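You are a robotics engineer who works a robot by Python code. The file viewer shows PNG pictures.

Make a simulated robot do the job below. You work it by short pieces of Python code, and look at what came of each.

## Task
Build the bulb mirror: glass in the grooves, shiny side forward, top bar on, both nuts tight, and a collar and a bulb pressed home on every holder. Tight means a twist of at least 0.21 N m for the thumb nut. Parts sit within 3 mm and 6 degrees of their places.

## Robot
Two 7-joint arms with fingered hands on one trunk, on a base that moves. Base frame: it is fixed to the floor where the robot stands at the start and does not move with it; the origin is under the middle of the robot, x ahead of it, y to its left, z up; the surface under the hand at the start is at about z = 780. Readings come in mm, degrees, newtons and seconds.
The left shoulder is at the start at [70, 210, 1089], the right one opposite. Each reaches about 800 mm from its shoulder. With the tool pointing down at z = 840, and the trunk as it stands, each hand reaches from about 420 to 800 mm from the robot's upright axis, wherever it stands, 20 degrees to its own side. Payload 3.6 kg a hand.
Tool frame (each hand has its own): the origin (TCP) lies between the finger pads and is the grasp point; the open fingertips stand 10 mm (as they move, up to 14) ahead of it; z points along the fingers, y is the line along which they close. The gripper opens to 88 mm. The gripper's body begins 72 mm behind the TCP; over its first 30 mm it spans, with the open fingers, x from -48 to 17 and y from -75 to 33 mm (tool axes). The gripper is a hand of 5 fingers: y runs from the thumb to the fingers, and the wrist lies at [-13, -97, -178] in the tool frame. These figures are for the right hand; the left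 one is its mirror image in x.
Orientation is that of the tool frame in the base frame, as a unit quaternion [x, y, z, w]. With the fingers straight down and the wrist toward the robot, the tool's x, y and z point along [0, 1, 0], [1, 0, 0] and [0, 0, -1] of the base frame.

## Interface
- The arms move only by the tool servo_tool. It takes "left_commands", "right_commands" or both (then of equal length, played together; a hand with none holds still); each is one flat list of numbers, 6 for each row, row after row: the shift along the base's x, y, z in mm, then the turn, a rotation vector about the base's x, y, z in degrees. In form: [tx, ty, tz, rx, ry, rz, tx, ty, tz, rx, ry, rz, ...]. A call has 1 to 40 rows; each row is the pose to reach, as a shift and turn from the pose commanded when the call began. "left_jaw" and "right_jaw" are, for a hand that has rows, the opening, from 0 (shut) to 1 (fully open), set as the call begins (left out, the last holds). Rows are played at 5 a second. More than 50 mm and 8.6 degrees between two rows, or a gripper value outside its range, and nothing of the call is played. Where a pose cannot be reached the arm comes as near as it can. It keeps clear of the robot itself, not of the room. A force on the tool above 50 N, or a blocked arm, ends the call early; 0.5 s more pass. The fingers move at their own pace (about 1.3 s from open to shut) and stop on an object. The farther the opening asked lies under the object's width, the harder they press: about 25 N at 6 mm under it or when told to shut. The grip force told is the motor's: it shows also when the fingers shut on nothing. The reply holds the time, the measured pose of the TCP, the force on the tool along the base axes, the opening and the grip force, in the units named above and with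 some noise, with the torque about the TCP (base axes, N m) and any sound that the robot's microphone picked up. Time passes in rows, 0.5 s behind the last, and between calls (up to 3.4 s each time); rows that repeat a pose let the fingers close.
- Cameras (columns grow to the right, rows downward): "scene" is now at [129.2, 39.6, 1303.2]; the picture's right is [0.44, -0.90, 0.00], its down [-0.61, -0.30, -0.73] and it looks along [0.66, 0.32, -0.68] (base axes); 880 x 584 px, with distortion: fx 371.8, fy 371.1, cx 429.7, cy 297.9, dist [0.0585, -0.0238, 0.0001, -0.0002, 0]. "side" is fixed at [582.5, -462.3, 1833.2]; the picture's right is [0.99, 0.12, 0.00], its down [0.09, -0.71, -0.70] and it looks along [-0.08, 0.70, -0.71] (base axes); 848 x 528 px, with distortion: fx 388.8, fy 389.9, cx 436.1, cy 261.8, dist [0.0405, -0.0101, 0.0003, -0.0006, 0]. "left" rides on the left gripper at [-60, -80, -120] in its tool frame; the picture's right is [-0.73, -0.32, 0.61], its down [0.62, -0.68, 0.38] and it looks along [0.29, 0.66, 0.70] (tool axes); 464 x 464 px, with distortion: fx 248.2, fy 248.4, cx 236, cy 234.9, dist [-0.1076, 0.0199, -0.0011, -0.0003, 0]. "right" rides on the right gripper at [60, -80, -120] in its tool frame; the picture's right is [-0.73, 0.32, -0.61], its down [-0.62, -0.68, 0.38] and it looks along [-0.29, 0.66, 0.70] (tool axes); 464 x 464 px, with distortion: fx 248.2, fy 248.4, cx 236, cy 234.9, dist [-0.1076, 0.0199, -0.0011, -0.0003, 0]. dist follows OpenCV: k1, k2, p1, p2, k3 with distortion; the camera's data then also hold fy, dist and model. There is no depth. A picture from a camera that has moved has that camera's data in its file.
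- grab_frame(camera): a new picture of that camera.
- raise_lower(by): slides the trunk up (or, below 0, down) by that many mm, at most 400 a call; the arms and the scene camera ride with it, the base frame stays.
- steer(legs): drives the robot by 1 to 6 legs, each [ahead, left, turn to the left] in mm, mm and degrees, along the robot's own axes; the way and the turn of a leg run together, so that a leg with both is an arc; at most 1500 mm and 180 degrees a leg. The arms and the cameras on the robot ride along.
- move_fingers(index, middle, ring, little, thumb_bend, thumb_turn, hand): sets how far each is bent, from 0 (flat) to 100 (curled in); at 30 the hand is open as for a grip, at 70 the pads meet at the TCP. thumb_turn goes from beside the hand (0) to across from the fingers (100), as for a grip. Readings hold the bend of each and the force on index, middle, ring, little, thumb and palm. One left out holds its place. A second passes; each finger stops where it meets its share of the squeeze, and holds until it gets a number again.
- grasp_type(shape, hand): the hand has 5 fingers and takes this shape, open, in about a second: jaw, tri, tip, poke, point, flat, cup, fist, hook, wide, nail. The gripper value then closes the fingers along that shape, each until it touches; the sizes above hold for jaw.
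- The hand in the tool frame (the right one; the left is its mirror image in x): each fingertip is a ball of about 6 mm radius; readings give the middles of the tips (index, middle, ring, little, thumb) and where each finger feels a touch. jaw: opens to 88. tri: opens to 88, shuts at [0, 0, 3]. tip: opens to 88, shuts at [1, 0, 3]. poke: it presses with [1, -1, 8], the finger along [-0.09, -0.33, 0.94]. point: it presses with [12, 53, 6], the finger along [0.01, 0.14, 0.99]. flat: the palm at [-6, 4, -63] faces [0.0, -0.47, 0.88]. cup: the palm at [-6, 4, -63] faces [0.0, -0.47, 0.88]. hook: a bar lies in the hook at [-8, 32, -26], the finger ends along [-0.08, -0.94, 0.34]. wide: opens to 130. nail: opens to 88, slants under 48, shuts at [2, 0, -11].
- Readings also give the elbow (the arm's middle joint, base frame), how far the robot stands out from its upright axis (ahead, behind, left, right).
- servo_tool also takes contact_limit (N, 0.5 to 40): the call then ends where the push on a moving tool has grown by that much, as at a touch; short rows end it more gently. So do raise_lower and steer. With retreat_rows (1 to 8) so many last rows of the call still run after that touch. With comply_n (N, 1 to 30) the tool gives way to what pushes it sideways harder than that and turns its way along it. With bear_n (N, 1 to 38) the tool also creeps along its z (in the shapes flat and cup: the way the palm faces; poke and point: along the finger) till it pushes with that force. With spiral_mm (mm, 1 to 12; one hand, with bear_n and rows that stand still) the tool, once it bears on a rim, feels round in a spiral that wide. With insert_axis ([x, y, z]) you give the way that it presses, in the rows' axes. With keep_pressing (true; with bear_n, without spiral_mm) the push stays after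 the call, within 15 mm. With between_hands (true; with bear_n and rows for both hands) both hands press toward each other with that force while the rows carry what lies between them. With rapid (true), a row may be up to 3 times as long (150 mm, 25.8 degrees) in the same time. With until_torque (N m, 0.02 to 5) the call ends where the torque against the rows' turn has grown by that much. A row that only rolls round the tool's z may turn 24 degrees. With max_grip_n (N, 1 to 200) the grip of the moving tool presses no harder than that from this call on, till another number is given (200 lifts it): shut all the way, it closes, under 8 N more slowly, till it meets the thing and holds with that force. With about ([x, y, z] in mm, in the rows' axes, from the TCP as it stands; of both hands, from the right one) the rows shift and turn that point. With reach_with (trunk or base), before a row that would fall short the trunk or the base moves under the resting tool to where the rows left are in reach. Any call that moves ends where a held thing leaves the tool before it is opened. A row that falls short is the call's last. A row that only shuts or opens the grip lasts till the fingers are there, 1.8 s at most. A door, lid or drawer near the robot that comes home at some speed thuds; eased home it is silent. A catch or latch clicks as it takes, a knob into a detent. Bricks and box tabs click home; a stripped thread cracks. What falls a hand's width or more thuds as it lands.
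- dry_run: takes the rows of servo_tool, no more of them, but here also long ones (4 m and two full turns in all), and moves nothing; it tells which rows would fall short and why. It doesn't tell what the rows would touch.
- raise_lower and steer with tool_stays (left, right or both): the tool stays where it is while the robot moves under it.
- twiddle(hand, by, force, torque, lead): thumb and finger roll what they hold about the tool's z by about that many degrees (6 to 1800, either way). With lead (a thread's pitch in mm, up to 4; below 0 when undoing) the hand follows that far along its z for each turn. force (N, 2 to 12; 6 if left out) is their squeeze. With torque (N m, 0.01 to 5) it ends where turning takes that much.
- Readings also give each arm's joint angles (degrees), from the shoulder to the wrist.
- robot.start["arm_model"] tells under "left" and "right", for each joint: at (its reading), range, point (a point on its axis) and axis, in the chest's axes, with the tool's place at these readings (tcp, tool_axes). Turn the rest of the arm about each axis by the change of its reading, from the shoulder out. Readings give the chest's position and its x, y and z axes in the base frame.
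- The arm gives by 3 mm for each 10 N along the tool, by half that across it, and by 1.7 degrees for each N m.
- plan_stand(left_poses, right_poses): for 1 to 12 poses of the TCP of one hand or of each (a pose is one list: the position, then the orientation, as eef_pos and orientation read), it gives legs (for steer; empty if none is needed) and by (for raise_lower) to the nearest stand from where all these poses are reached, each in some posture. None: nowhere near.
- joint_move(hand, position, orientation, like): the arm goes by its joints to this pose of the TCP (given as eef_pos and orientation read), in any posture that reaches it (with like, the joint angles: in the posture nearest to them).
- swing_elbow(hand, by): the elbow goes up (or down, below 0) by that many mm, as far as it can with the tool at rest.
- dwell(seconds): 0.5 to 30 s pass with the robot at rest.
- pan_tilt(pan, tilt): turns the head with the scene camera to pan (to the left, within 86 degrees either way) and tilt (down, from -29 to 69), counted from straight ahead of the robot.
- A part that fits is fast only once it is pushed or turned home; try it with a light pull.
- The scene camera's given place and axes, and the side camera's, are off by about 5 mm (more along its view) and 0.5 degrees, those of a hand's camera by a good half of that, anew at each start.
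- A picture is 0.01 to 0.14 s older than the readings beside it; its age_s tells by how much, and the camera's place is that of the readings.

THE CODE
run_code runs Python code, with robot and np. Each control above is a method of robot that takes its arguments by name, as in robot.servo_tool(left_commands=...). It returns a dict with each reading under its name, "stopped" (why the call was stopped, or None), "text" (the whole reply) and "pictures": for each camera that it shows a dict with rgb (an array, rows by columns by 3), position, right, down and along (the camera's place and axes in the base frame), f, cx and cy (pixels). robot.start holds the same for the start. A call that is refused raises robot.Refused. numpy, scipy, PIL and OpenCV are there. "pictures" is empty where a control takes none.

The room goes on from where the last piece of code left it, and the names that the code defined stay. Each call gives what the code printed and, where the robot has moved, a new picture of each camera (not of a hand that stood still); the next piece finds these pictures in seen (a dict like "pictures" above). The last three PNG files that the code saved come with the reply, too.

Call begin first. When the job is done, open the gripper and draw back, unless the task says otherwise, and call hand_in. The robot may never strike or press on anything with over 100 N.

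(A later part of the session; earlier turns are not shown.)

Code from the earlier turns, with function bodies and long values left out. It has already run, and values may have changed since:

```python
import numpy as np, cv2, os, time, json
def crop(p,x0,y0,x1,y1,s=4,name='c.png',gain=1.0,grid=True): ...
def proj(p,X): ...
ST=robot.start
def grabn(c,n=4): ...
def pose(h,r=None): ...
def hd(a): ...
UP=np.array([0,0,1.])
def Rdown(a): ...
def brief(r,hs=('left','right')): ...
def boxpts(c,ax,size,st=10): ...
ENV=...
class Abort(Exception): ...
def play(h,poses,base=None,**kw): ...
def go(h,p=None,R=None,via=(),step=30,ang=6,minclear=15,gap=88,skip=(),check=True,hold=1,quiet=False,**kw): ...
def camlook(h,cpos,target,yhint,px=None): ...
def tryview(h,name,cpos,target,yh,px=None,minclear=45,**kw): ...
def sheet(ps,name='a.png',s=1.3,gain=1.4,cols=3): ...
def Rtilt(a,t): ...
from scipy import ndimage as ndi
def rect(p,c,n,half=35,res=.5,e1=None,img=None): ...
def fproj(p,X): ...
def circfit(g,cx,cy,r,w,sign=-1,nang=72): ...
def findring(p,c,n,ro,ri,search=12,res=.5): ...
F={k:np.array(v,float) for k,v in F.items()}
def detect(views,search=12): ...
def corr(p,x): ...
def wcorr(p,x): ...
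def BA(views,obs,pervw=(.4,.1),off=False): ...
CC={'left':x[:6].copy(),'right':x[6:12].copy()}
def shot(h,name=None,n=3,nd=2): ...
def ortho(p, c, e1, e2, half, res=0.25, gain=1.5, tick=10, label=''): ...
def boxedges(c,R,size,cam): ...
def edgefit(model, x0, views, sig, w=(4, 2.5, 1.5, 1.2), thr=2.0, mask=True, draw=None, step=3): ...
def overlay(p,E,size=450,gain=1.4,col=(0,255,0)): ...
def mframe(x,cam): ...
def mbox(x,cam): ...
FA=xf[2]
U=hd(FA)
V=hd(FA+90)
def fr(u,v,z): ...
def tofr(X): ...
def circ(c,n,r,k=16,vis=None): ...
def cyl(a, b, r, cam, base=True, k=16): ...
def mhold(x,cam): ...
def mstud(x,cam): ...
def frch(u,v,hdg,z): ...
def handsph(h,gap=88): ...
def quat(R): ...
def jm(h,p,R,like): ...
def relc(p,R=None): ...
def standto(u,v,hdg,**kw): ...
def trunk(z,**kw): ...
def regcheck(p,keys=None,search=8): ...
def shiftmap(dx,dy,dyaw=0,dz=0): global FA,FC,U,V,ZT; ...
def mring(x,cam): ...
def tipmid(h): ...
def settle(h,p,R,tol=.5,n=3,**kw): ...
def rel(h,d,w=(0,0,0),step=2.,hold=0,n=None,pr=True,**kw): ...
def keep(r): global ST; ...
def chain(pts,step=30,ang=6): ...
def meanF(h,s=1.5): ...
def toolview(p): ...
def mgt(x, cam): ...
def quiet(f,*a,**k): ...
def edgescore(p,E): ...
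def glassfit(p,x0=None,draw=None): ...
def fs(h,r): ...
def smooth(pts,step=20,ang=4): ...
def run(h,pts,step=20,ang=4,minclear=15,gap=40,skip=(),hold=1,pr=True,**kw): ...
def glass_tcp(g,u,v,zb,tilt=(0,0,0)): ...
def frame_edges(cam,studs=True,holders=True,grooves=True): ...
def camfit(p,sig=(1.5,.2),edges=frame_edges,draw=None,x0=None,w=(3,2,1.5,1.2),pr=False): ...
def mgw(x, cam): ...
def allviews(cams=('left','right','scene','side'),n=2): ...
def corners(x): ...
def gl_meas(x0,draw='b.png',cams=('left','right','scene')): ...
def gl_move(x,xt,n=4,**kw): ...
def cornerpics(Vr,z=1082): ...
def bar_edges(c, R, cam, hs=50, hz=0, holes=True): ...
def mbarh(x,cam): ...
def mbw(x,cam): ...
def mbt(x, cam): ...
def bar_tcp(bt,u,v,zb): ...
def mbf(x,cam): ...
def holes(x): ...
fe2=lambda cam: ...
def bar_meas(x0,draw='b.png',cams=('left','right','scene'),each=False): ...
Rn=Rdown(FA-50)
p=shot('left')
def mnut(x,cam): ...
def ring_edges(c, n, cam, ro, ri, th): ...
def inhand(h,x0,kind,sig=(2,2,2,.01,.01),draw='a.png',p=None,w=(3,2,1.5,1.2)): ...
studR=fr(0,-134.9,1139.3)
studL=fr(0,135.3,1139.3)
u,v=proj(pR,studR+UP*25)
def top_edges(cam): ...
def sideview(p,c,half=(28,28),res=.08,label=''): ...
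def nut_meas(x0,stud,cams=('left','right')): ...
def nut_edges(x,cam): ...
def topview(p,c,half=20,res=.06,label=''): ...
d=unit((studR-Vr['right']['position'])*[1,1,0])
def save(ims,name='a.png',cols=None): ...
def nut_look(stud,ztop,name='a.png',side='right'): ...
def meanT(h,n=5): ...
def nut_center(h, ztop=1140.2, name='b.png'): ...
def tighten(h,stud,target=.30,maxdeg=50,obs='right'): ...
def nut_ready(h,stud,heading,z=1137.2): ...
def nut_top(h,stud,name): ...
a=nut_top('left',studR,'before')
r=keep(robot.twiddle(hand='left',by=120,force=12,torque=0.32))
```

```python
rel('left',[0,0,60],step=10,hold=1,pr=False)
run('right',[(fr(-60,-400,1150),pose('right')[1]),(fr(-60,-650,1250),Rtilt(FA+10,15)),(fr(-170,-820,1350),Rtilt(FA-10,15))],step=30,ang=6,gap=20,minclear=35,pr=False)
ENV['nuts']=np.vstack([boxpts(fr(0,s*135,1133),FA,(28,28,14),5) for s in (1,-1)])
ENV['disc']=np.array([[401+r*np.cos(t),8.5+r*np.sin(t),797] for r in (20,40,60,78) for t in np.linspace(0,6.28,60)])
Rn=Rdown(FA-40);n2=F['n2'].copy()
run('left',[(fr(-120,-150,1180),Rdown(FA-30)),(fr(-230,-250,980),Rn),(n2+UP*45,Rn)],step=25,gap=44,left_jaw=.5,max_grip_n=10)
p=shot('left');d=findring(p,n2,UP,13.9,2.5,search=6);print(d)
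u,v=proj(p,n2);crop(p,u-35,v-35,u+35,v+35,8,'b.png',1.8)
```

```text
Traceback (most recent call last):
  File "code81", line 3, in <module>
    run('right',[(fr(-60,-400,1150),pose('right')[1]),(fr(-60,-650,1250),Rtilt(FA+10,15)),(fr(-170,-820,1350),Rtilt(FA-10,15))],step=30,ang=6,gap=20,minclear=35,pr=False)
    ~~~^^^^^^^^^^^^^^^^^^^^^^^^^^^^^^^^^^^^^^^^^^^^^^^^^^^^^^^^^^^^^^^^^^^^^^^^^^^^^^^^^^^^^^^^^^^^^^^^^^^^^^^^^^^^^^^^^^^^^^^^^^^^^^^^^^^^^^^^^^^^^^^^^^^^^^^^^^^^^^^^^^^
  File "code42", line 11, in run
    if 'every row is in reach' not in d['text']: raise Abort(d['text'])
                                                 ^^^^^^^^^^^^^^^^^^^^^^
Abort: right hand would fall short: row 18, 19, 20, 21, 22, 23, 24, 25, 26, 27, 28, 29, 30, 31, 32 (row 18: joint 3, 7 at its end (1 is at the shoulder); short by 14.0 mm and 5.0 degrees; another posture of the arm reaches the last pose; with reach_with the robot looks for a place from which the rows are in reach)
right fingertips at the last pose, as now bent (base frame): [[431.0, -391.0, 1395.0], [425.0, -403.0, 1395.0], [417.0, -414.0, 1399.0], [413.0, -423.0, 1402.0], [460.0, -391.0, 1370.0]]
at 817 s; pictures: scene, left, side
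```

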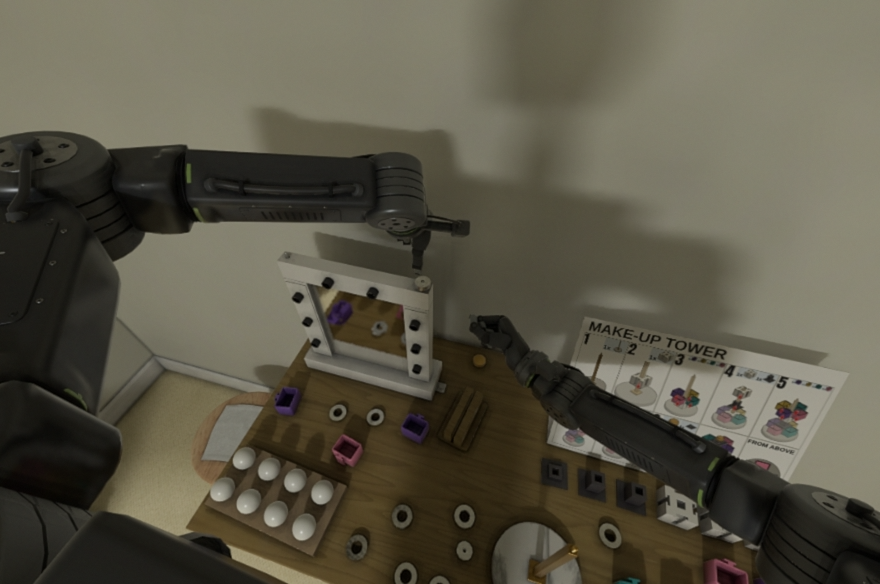

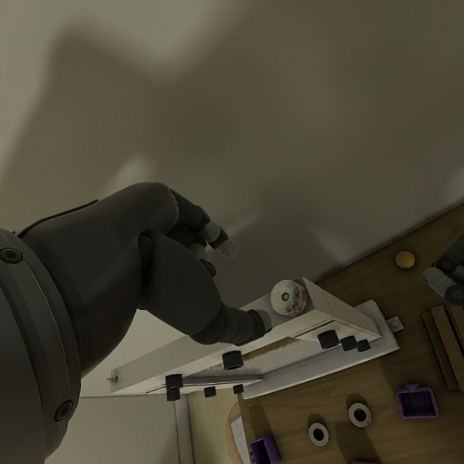

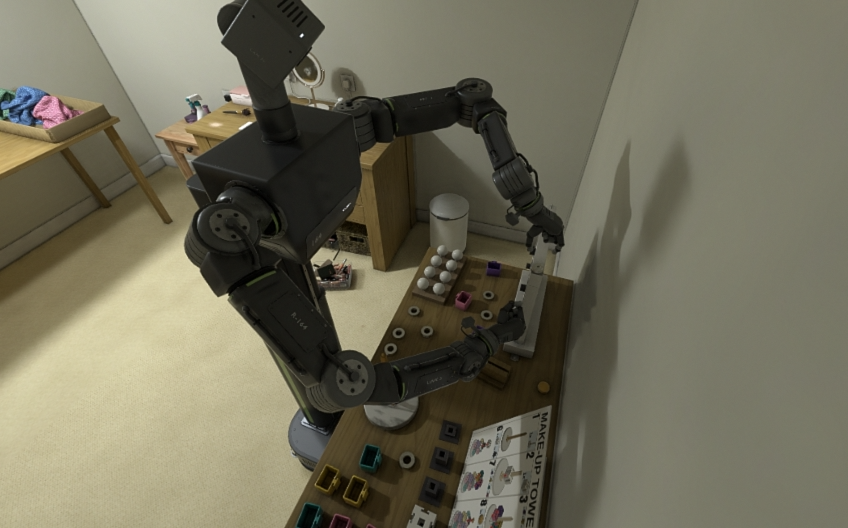

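```python
run('right',[(fr(-40,-440,1200),pose('right')[1])],step=25,ang=6,gap=20,minclear=35)
ENV['nuts']=np.vstack([boxpts(fr(0,s*135,1133),FA,(28,28,14),5) for s in (1,-1)])
ENV['disc']=np.array([[401+r*np.cos(t),8.5+r*np.sin(t),797] for r in (20,40,60,78) for t in np.linspace(0,6.28,60)])
Rn=Rdown(FA-40);n2=F['n2'].copy()
run('left',[(fr(-120,-150,1180),Rdown(FA-30)),(fr(-230,-250,980),Rn),(n2+UP*45,Rn)],step=25,gap=44,left_jaw=.5,max_grip_n=10)
p=shot('left');d=findring(p,n2,UP,13.9,2.5,search=6);print(d)
u,v=proj(p,n2);crop(p,u-35,v-35,u+35,v+35,8,'b.png',1.8)
```

```text
sim err 0 margin 42 [('postR', 62), ('bar', 62), ('studR', 76)] q [ 67.  55. -98.  90.  32.  35. 120.] elb [ 291. -305. 1325.]
  err 0.8
t=820 stop=None
 R p=[ 650.9  -56.  1200.8] y=[0.989, -0.094, 0.111] z=[0.102, 0.992, -0.07] F=[-1.1, 0.1, -1.3] T=[-0.01, 0.01, 0.01] gap=0.0 gf=0.0 ff=[0.0, 0.1, 0.0, 0.0, 0.1, 0.0]
    q=[69, 55, -101, 90, 35, 36, 118] elb=[291, -301, 1331]
  sim err 0 margin 9 [('disc', 41), ('nuts', 41), ('studR', 44)] q [ 20.  30. -92. 100. -16. -49.  67.] elb [ 405.  477. 1144.]
  err 1.0
t=828 stop=None
 L p=[419.1 130.2 840.5] y=[0.622, -0.783, 0.004] z=[-0.002, -0.007, -1.0] F=[-0.3, 1.1, -0.7] T=[0.01, -0.02, -0.01] gap=43.8 gf=0.0 ff=[0.1, 0.0, 0.0, 0.1, 0.0, 0.0]
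    q=[37, 27, -115, 101, -16, -54, 88] elb=[468, 445, 1170]
{'X': array([419.7, 132. , 795. ]), 'px': array([276.8, 297.3]), 'r': np.float64(13.793014695439048), 'rin': 0, 'q': np.float64(0.9027777777777778), 'm': np.float32(0.8808265), 'ok': np.True_}
at 829 s; pictures: scene, right, left, side, b.png
```

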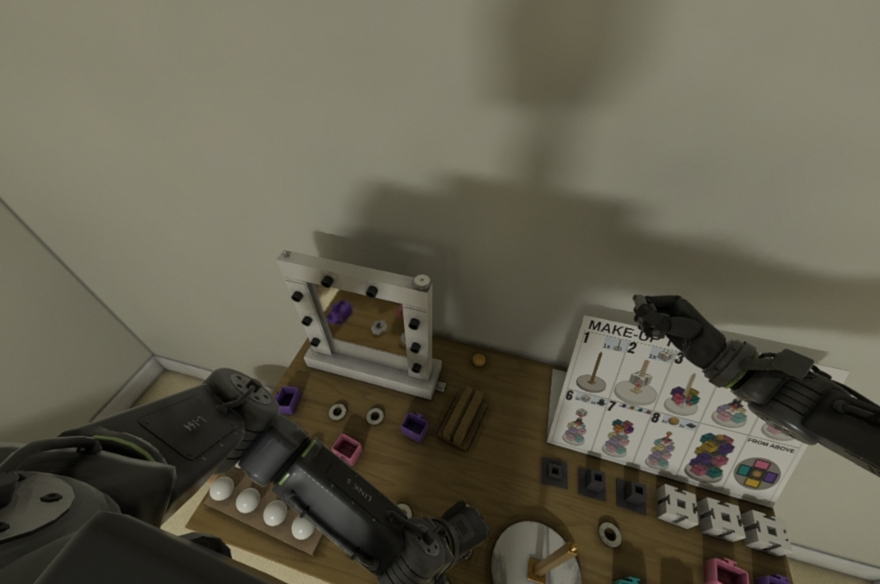

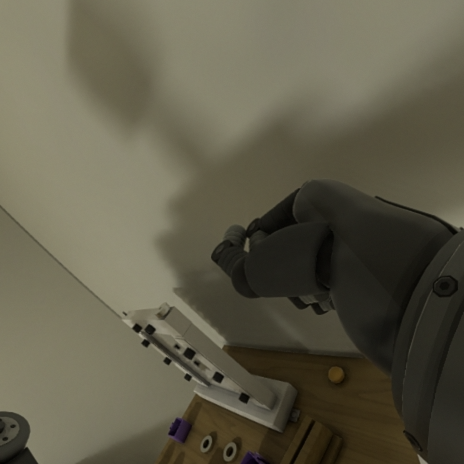

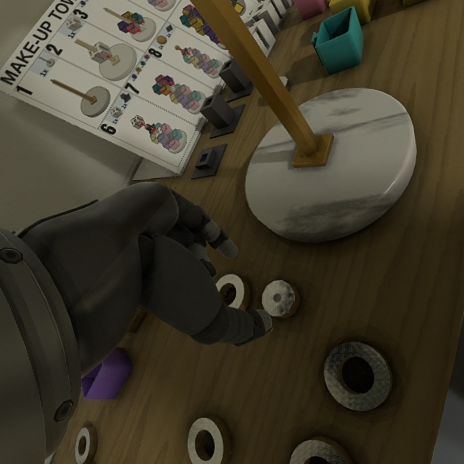

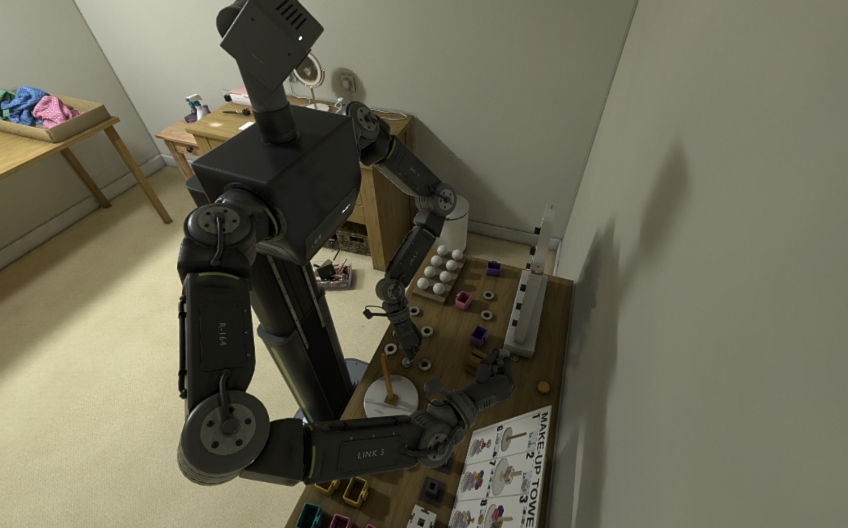

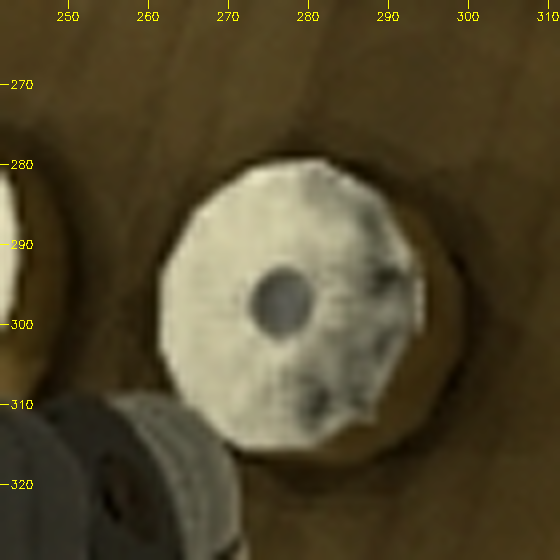

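```python
def disc_center(h,zt,name='b.png'):
    q=toolview(grabn(h,3))
    im,e1,e2,_=rect(q,[0,0,zt],[0,0,1],10,.1,[1,0,0]);g=im.mean(2)
    best=None
    # round patch of even grey, 3.4 mm in radius: low variance inside, strong edge around
    gx=ndi.gaussian_gradient_magnitude(g,3);th=np.linspace(0,2*np.pi,48,endpoint=False);yy,xx=np.mgrid[55:146:1,55:146:1]
    sc=np.median([ndi.map_coordinates(gx,[yy+34*np.sin(t),xx+34*np.cos(t)],order=1) for t in th],0)-np.mean([ndi.map_coordinates(gx,[yy+r*np.sin(t),xx+r*np.cos(t)],order=1) for t in th[::4] for r in (10,20)],0)
    j,i=np.unravel_index(ndi.gaussian_filter(sc,1.5).argmax(),sc.shape);x=np.array([(i+55)*.1-10,(j+55)*.1-10,zt])
    save([ortho(q,x,[1,0,0],[0,1,0],18,.08,0,5)],name);print('  disc in tool',x);return x
tg=np.r_[d['X'][:2],792.8];go('left',tg,Rn,step=8,check=False,contact_limit=2.5,hold=2,quiet=True)
rs=[robot.dwell(seconds=.5) for _ in range(3)];keep(rs[-1]);p0=np.mean([r['left_eef_pos'] for r in rs],0);R0=pose('left')[1];print(p0)
x=disc_center('left',p0[2]-795.2,'a.png')
e=R0@np.array([x[0]+.3,x[1],0]);e[2]=792.8-p0[2];print(e)
if np.linalg.norm(e)<4:
    rel('left',e,n=2,hold=1,pr=False)
    r=rel('left',[0,0,0],n=1,hold=5,left_jaw=0,max_grip_n=10,pr=False);fs('left',r);print(r.get('left_touch'))
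    r=rel('left',[0,0,30],step=4,hold=1,pr=False);fs('left',r)
    xt_=disc_center('left',-2.5)
```

```text
[421.2 132.4 792.6]
  disc in tool [-2.4  0.7 -2.6]
[-1.2 -1.9  0.2]
835.4 tips [[-0.1, 16.1, 3.3], [6.6, -3.6, -47.3], [0.2, -19.1, 2.3]] ff [8.9, 0.1, 0.1, 0.0, 8.7, 0.0] gf 9.7 [60.0, 99.0, 99.0, 100.0, 59.0, 100.0] tip
[[0.5, 13.5, 2.6], None, None, None, [0.1, -14.2, 2.2]]
837.4 tips [[-0.1, 16.1, 3.3], [6.7, -1.4, -49.9], [-1.0, -19.6, 1.7]] ff [8.8, 0.0, 0.1, 0.1, 8.8, 0.1] gf 9.9 [60.0, 100.0, 100.0, 100.0, 59.0, 100.0] tip
  disc in tool [-0.8 -0.9 -2.5]
at 837 s; pictures: scene, left, side, a.png, b.png
```

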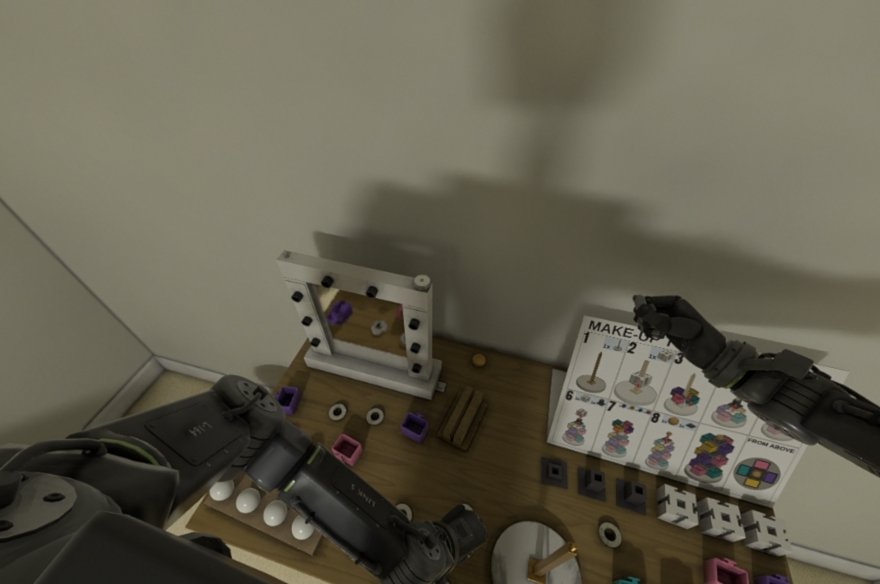

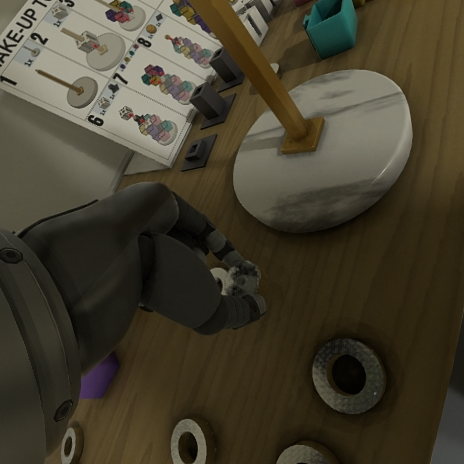

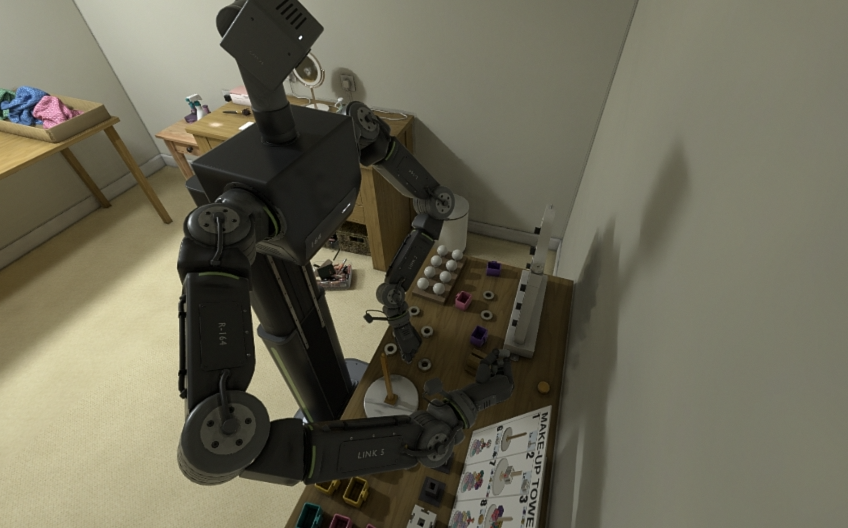

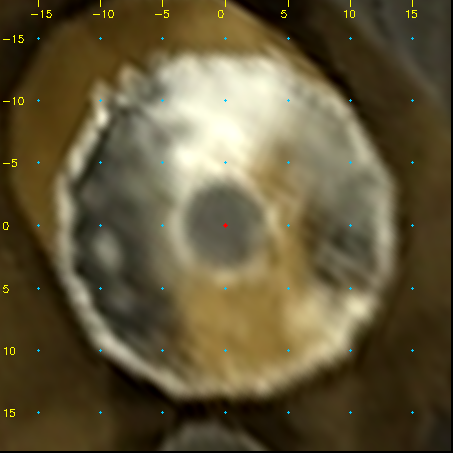

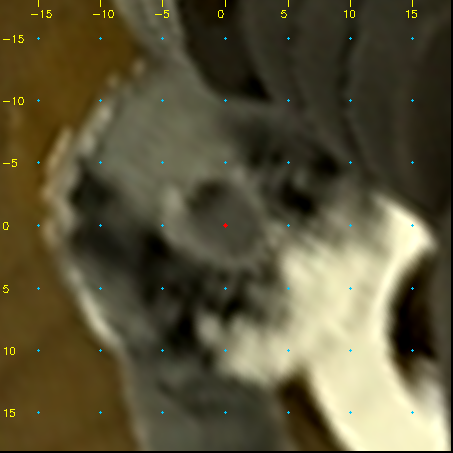

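```python
Rs=Rdown(FA-20);mk=proj(toolview(grabn('left',1)),xt_)
run('left',[(pose('left')[0]+UP*120+U*30+V*20,Rn),(fr(-150,-50,1130),Rdown(FA-30)),(fr(-60,120,1210),Rs),(studL+UP*50,Rs)],step=22,gap=28)
run('left',[(studL+UP*19-Rs@[xt_[0],xt_[1],0],Rs)],step=8,gap=28,minclear=0,pr=False)
pv_,Rv_=camlook('right',fr(-200,-190,1145),studL+UP*5,hd(FA+0)+UP*.1,px=(150,215));print(tofr(pv_),Rv_.round(2).tolist())
run('right',[(fr(-110,-250,1130),pose('right')[1]),(pv_,Rv_)],step=25,ang=6,gap=20,minclear=35)
keep(robot.dwell(seconds=.7));xt_=disc_center('left',-2.5);mk=proj(toolview(grabn('left',1)),xt_)
print(pose('left')[0]);Vr=nut_look(studL,pose('left')[0][2]+2.5)
```

```text
sim err 0 margin 8 [('disc', 34), ('table', 37), ('nuts', 40)] q [ 64.  76. -65.  82.  93. -53. -16.] elb [ 448.  630. 1373.]
  err 1.5
t=846 stop=None
 L p=[ 809.4  499.1 1189.6] y=[0.847, -0.531, 0.004] z=[0.004, -0.003, -1.0] F=[0.6, -0.5, -1.0] T=[0.01, 0.03, 0.02] gap=21.8 gf=9.9 ff=[8.8, 0.0, 0.0, 0.0, 8.8, 0.0]
    q=[93, 77, -100, 83, 101, -46, -16] elb=[448, 634, 1407]
[-121.4  -69.9 1082.9] [[-0.08, 0.98, 0.16], [0.09, -0.15, 0.98], [0.99, 0.1, -0.08]]
  sim err 0 margin 22 [('pole', 5), ('hold', 41), ('postR', 53)] q [ 24.  -1. -65.  72.  39.   6.  65.] elb [ 316.  -36. 1132.]
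Traceback (most recent call last):
  File "code84", line 6, in <module>
    run('right',[(fr(-110,-250,1130),pose('right')[1]),(pv_,Rv_)],step=25,ang=6,gap=20,minclear=35)
    ~~~^^^^^^^^^^^^^^^^^^^^^^^^^^^^^^^^^^^^^^^^^^^^^^^^^^^^^^^^^^^^^^^^^^^^^^^^^^^^^^^^^^^^^^^^^^^^
  File "code42", line 9, in run
    if c<minclear: raise Abort('clearance %.0f'%c)
                   ^^^^^^^^^^^^^^^^^^^^^^^^^^^^^^^
Abort: clearance 5
at 848 s; pictures: scene, left, side
```

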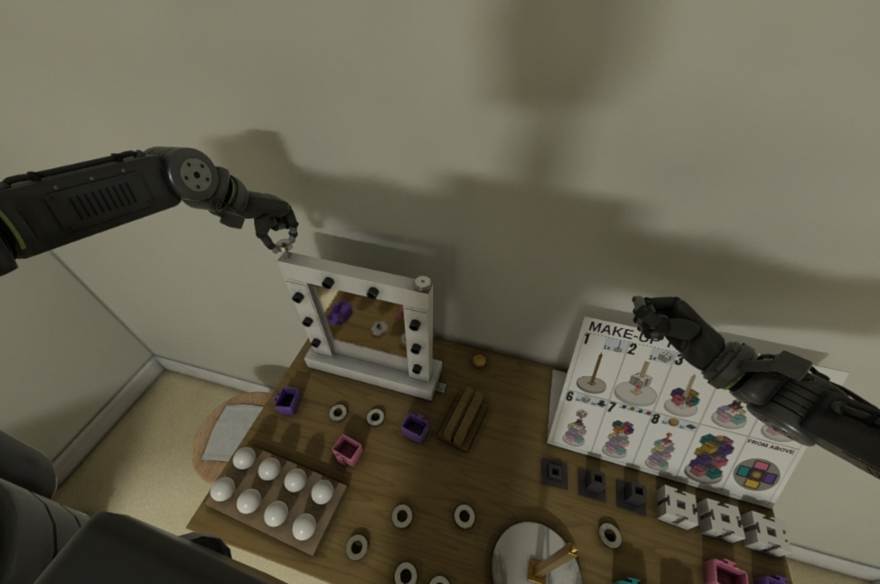

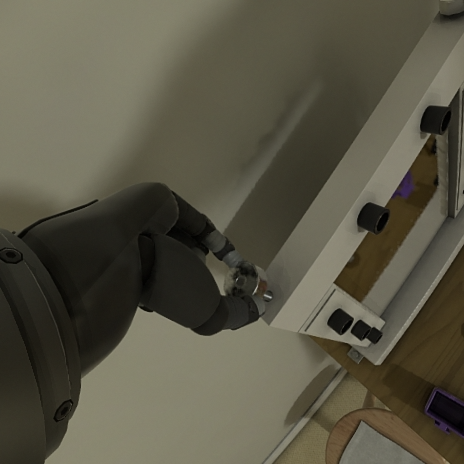

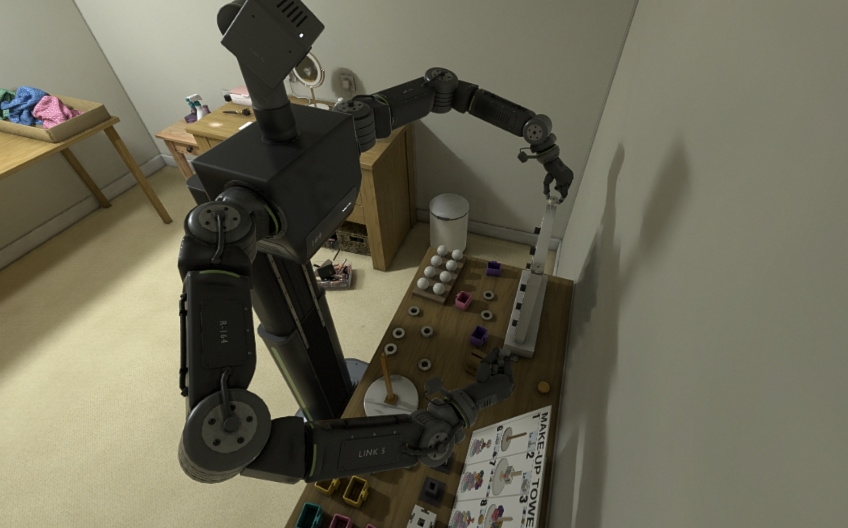

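```python
pv_,Rv_=camlook('right',fr(-170,-200,1215),studL+UP*5,hd(FA+0)+UP*.1,px=(150,215));print(tofr(pv_),Rv_.round(2).tolist())
run('right',[(fr(-100,-250,1180),pose('right')[1]),(pv_,Rv_)],step=25,ang=6,gap=20,minclear=35)
keep(robot.dwell(seconds=.7));xt_=disc_center('left',-2.5);mk=proj(toolview(grabn('left',1)),xt_)
print(pose('left')[0]);Vr=nut_look(studL,pose('left')[0][2]+2.5)
```

```text
[-103.1  -88.3 1128.3] [[-0.04, 1.0, 0.06], [0.28, -0.05, 0.96], [0.96, 0.06, -0.27]]
  sim err 0 margin 27 [('bar', 37), ('nuts', 39), ('postR', 41)] q [ 33.   4. -64.  85.  33. -17.  76.] elb [ 347.  -75. 1154.]
  err 2.1
t=853 stop=None
 R p=[ 661.7  300.2 1126.4] y=[0.997, -0.05, 0.059] z=[0.065, 0.961, -0.27] F=[1.0, 0.3, 0.4] T=[-0.02, 0.02, -0.05] gap=0.0 gf=0.0 ff=[0.0, 0.0, 0.0, 0.1, 0.0, 0.1]
    q=[31, 4, -61, 86, 36, -18, 70] elb=[337, -72, 1145]
  disc in tool [-1.4 -0.4 -2.5]
[ 809.1  497.4 1160.1]
mark off [-1.84, -2.93, 23.3]
at 854 s; pictures: scene, right, side, b.png, a.png
```

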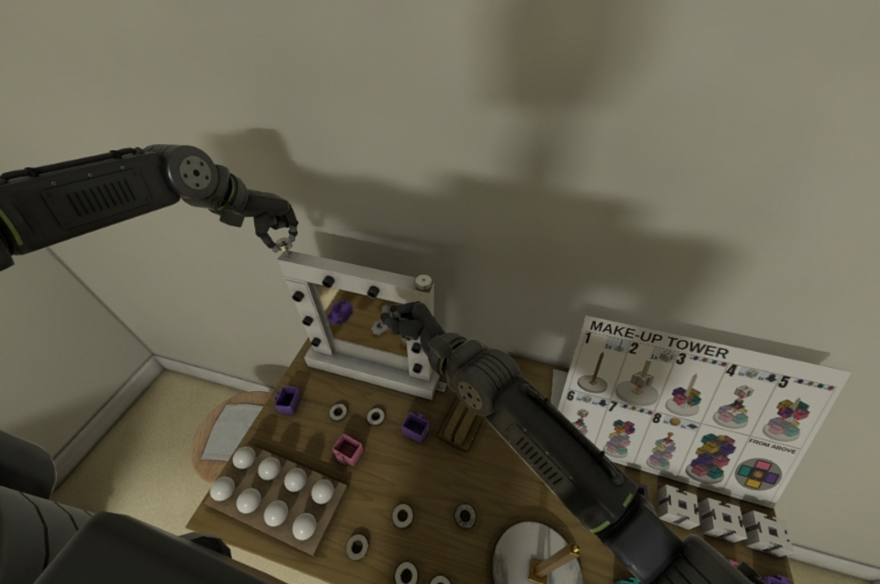

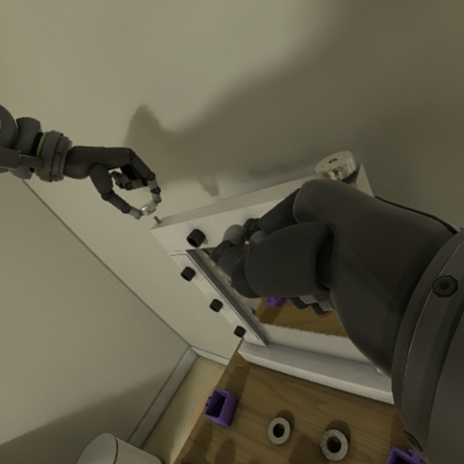

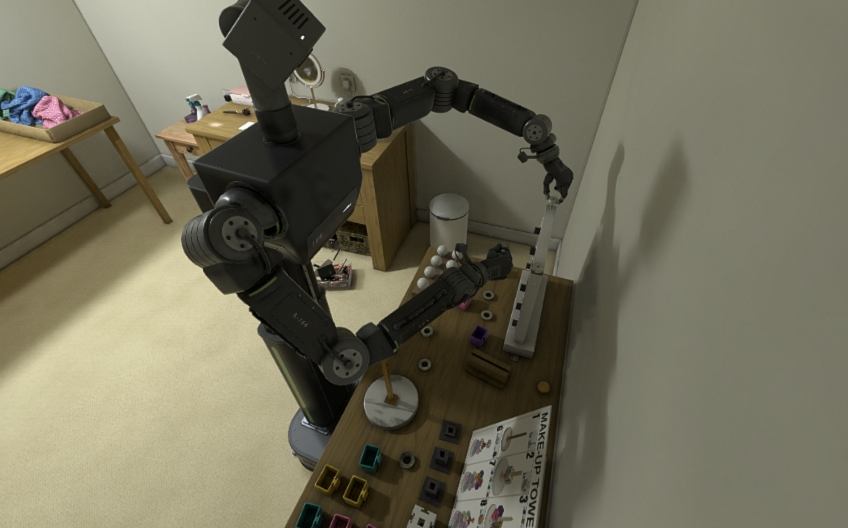

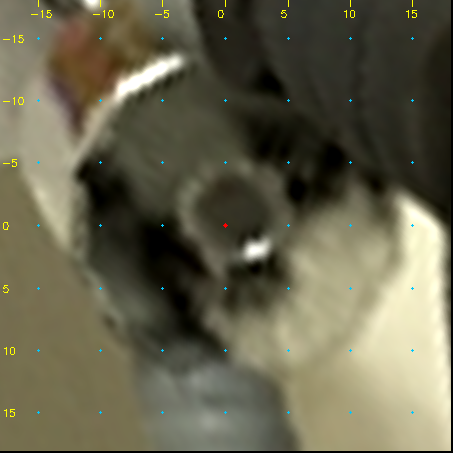

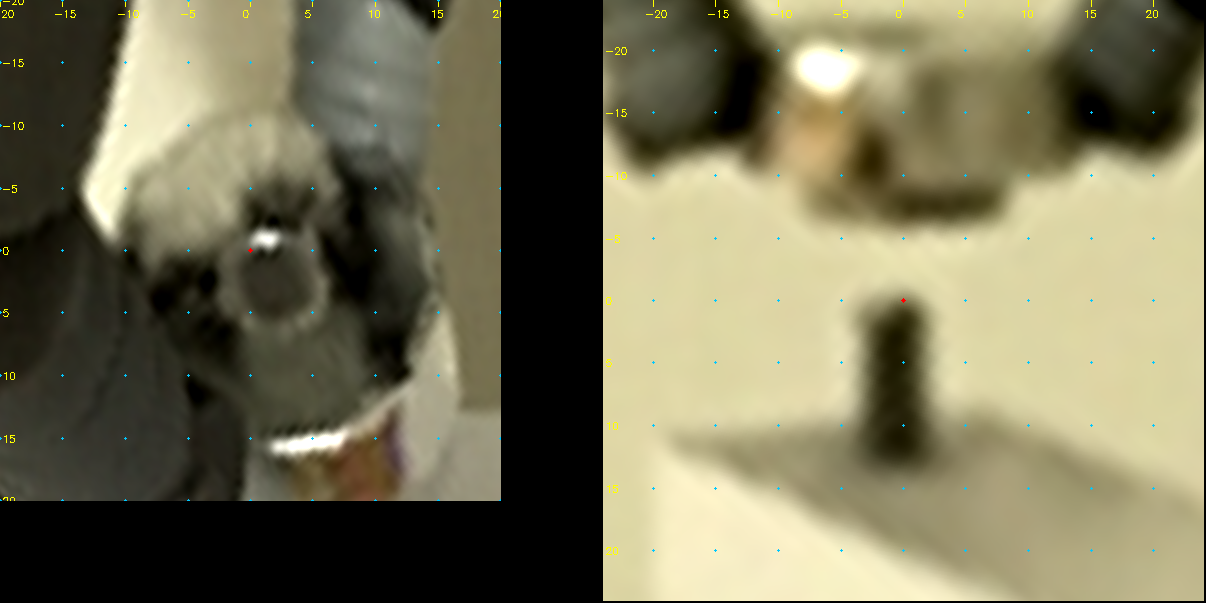

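```python
rel('left',V*1.3-UP*4.3,n=4,hold=3,pr=False)
print(pose('left')[0]);Vr=nut_look(studL,1156.0)
```

```text
[ 807.3  500.3 1155.5]
mark off [0.19, -0.37, 16.7]
at 855 s; pictures: scene, left, side, a.png
```

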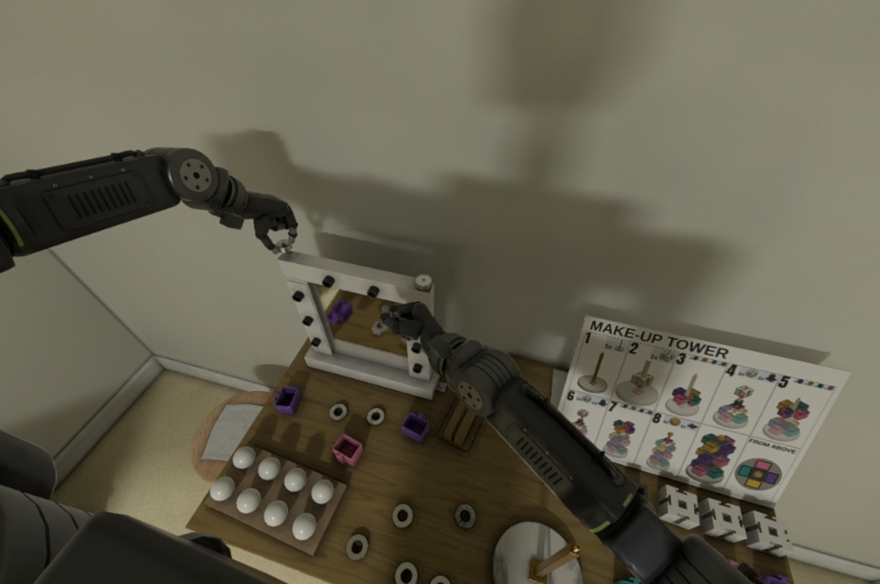

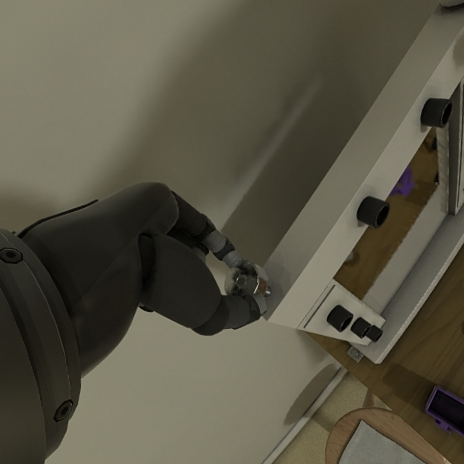

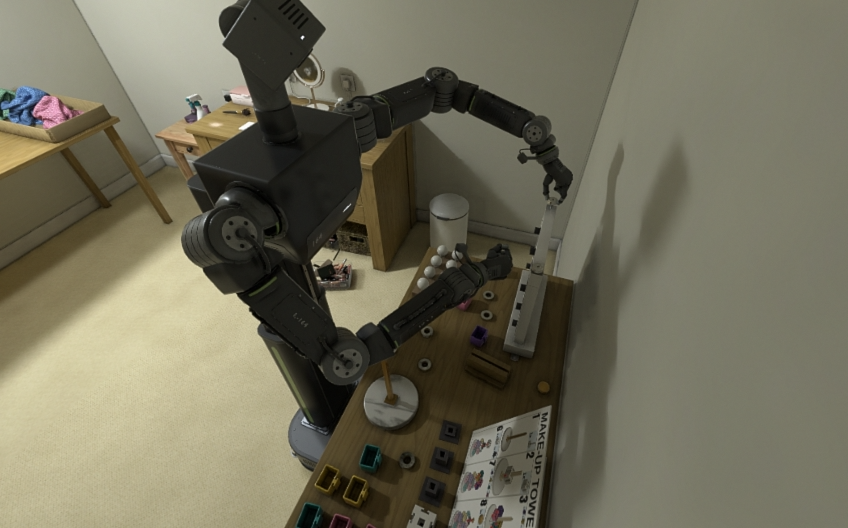

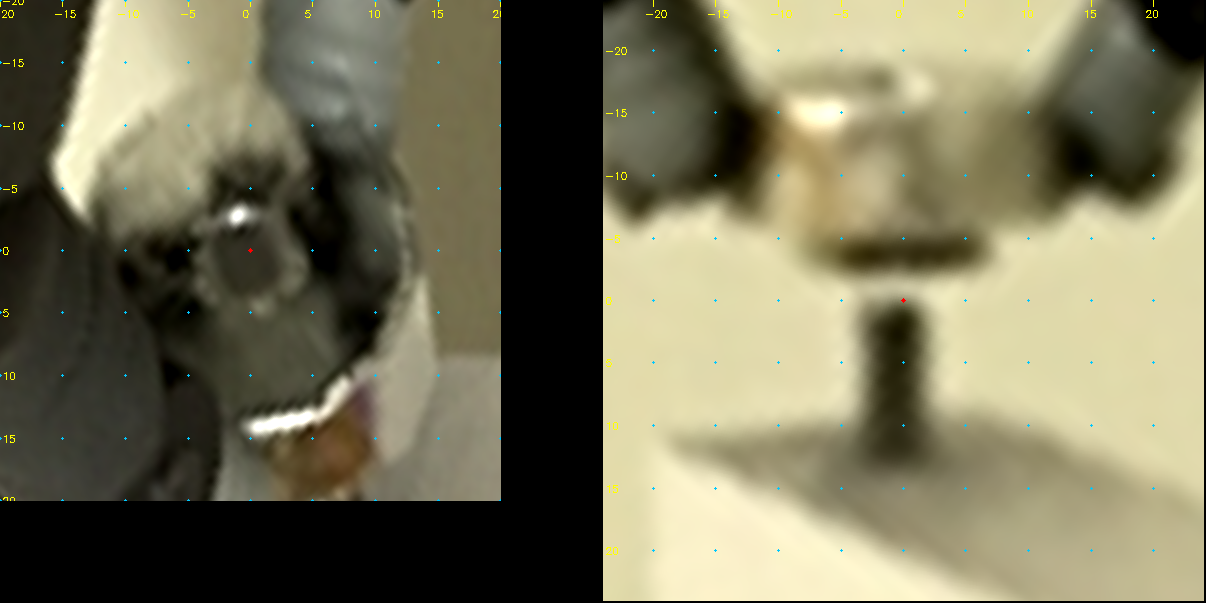

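```python
z0=pose('left')[0][2]
r=rel('left',[0,0,-14],step=.6,contact_limit=2.5);dz=pose('left')[0][2]-z0;print(dz,meanF('left',1));fs('left',r)
Vr=nut_look(studL,1156.3+dz)
```

```text
t=860 stop=stopped in row 24 (left hand): the force on the tool changed by as much as was asked; the commanded pose now lies on the row's line, as far along as the tool got
 L p=[ 809.   499.1 1142.8] y=[0.847, -0.531, 0.003] z=[0.003, -0.001, -1.0] F=[0.9, -0.3, 1.6] T=[0.01, -0.01, 0.01] gap=22.3 gf=10.5 ff=[9.9, 0.0, 0.1, 0.0, 9.4, 0.0]
    q=[91, 75, -106, 81, 104, -39, -18] elb=[455, 631, 1395]
-12.700000000000045 [-0.1 -0.7  1. ]
860.5 tips [[-0.1, 14.9, 2.8], [6.7, -1.4, -49.9], [-0.3, -19.1, 1.5]] ff [9.9, 0.0, 0.1, 0.0, 9.4, 0.0] gf 10.5 [61.0, 100.0, 100.0, 100.0, 58.0, 100.0] tip
mark off [0.55, -0.86, 4.3]
at 862 s; pictures: scene, left, side, a.png
```

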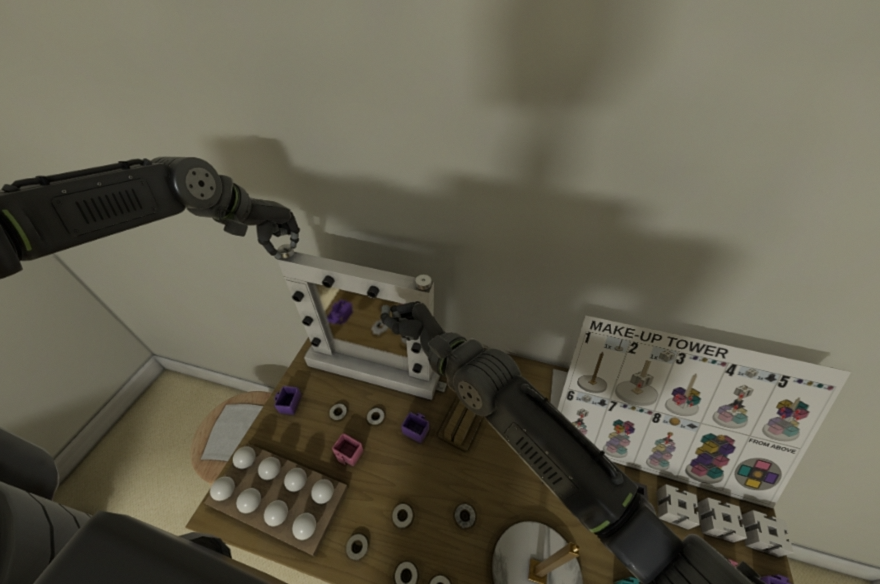

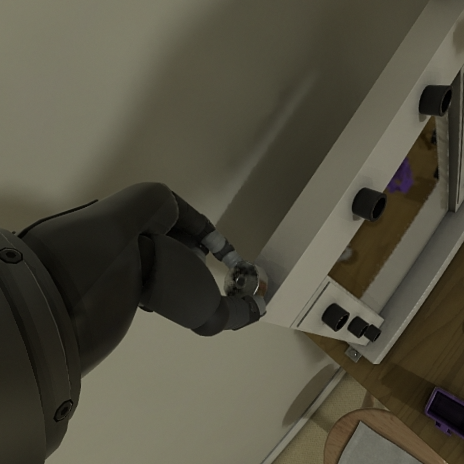

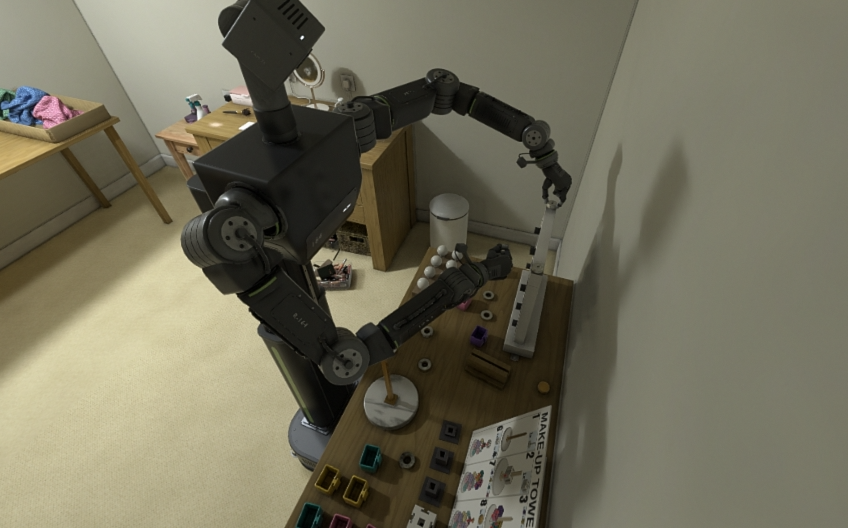

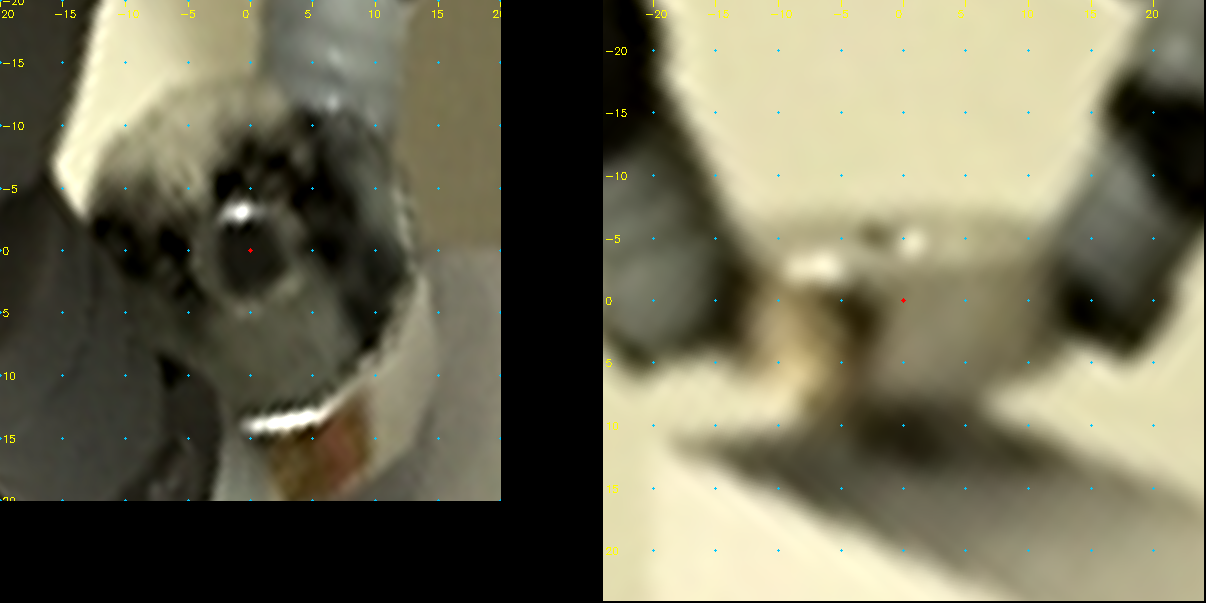

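```python
rel('left',Rs@[-.3,-1,0]+[0,0,-.3],n=1,hold=1,pr=False)
r=keep(robot.twiddle(hand='left',by=840,force=7,torque=0.12,lead=1.5));brief(r,('left',))
Vr=nut_look(studL,1141)
```

```text
>> fingers rolled: 840.0
  >> strokes: 24
t=910 stop=None
 L p=[ 807.2  500.5 1138.7] y=[0.847, -0.531, -0.006] z=[-0.007, 0.001, -1.0] F=[0.7, 0.0, 0.3] T=[0.0, 0.03, -0.01] gap=32.7 gf=0.1 ff=[0.1, 0.0, 0.0, 0.0, 0.0, 0.0]
    q=[90, 75, -106, 81, 104, -39, -19] elb=[456, 625, 1397]
mark off [-2.37, -1.25, 1.7]
at 910 s; pictures: scene, left, side, a.png
```

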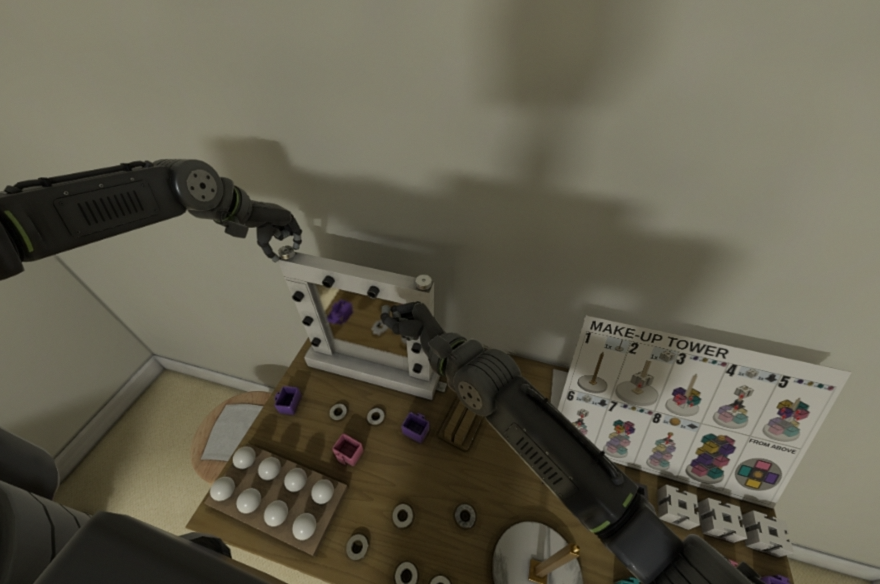

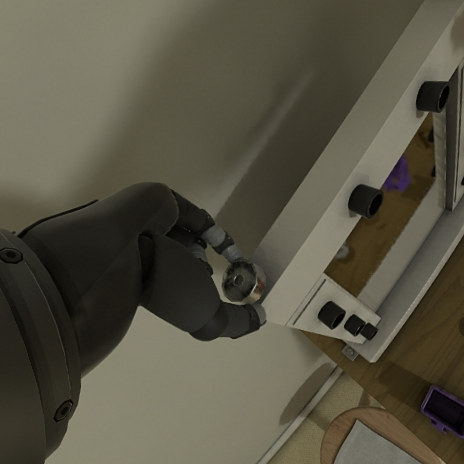

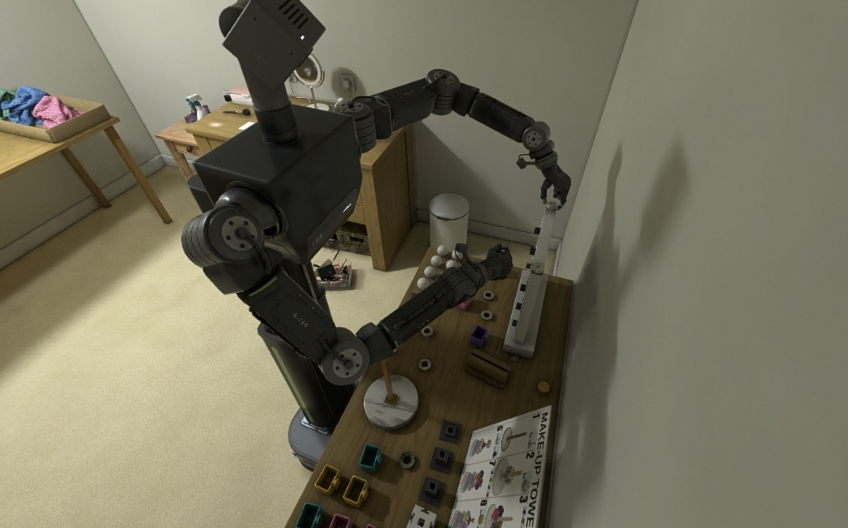

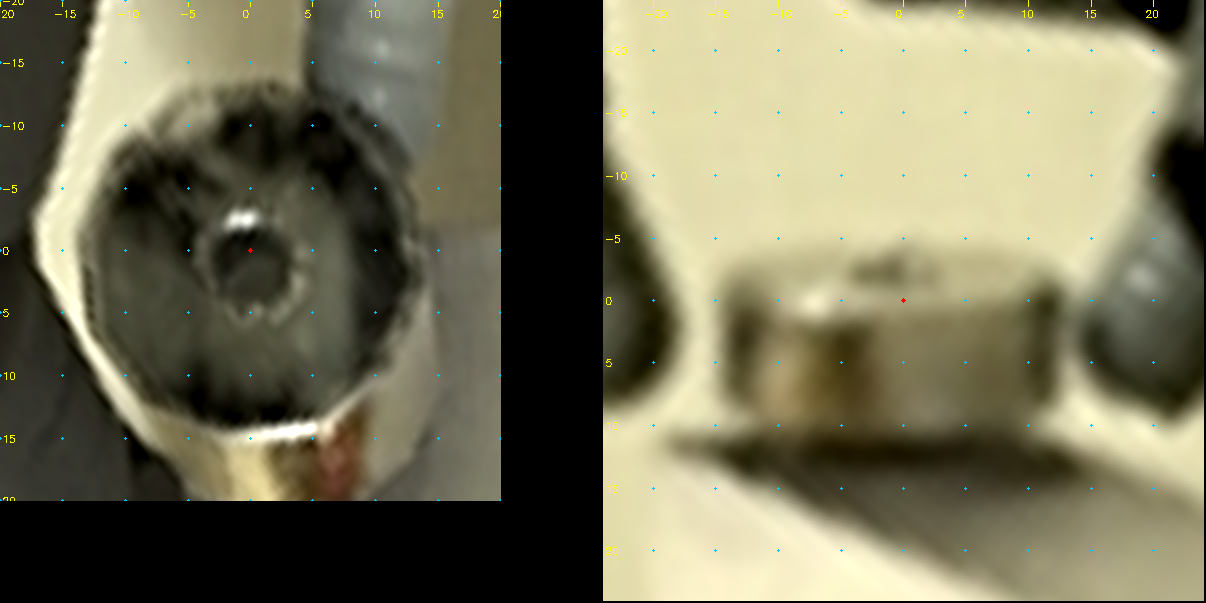

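```python
r=keep(robot.twiddle(hand='left',by=600,force=7,torque=0.12,lead=1.0));brief(r,('left',))
Vr=nut_look(studL,1140.2)
```

```text
>> fingers rolled: 531.0
  >> strokes: 13
t=973 stop=None
 L p=[ 803.7  496.3 1137.5] y=[0.148, -0.989, -0.001] z=[-0.008, -0.001, -1.0] F=[0.0, -0.3, -0.1] T=[0.0, -0.01, 0.01] gap=34.9 gf=0.0 ff=[0.1, 0.1, 0.0, 0.0, 0.0, 0.0]
    q=[66, 59, -64, 48, 114, -81, -84] elb=[508, 576, 1347]
mark off [-7.2, -2.35, 0.9]
at 973 s; pictures: scene, left, side, a.png
```

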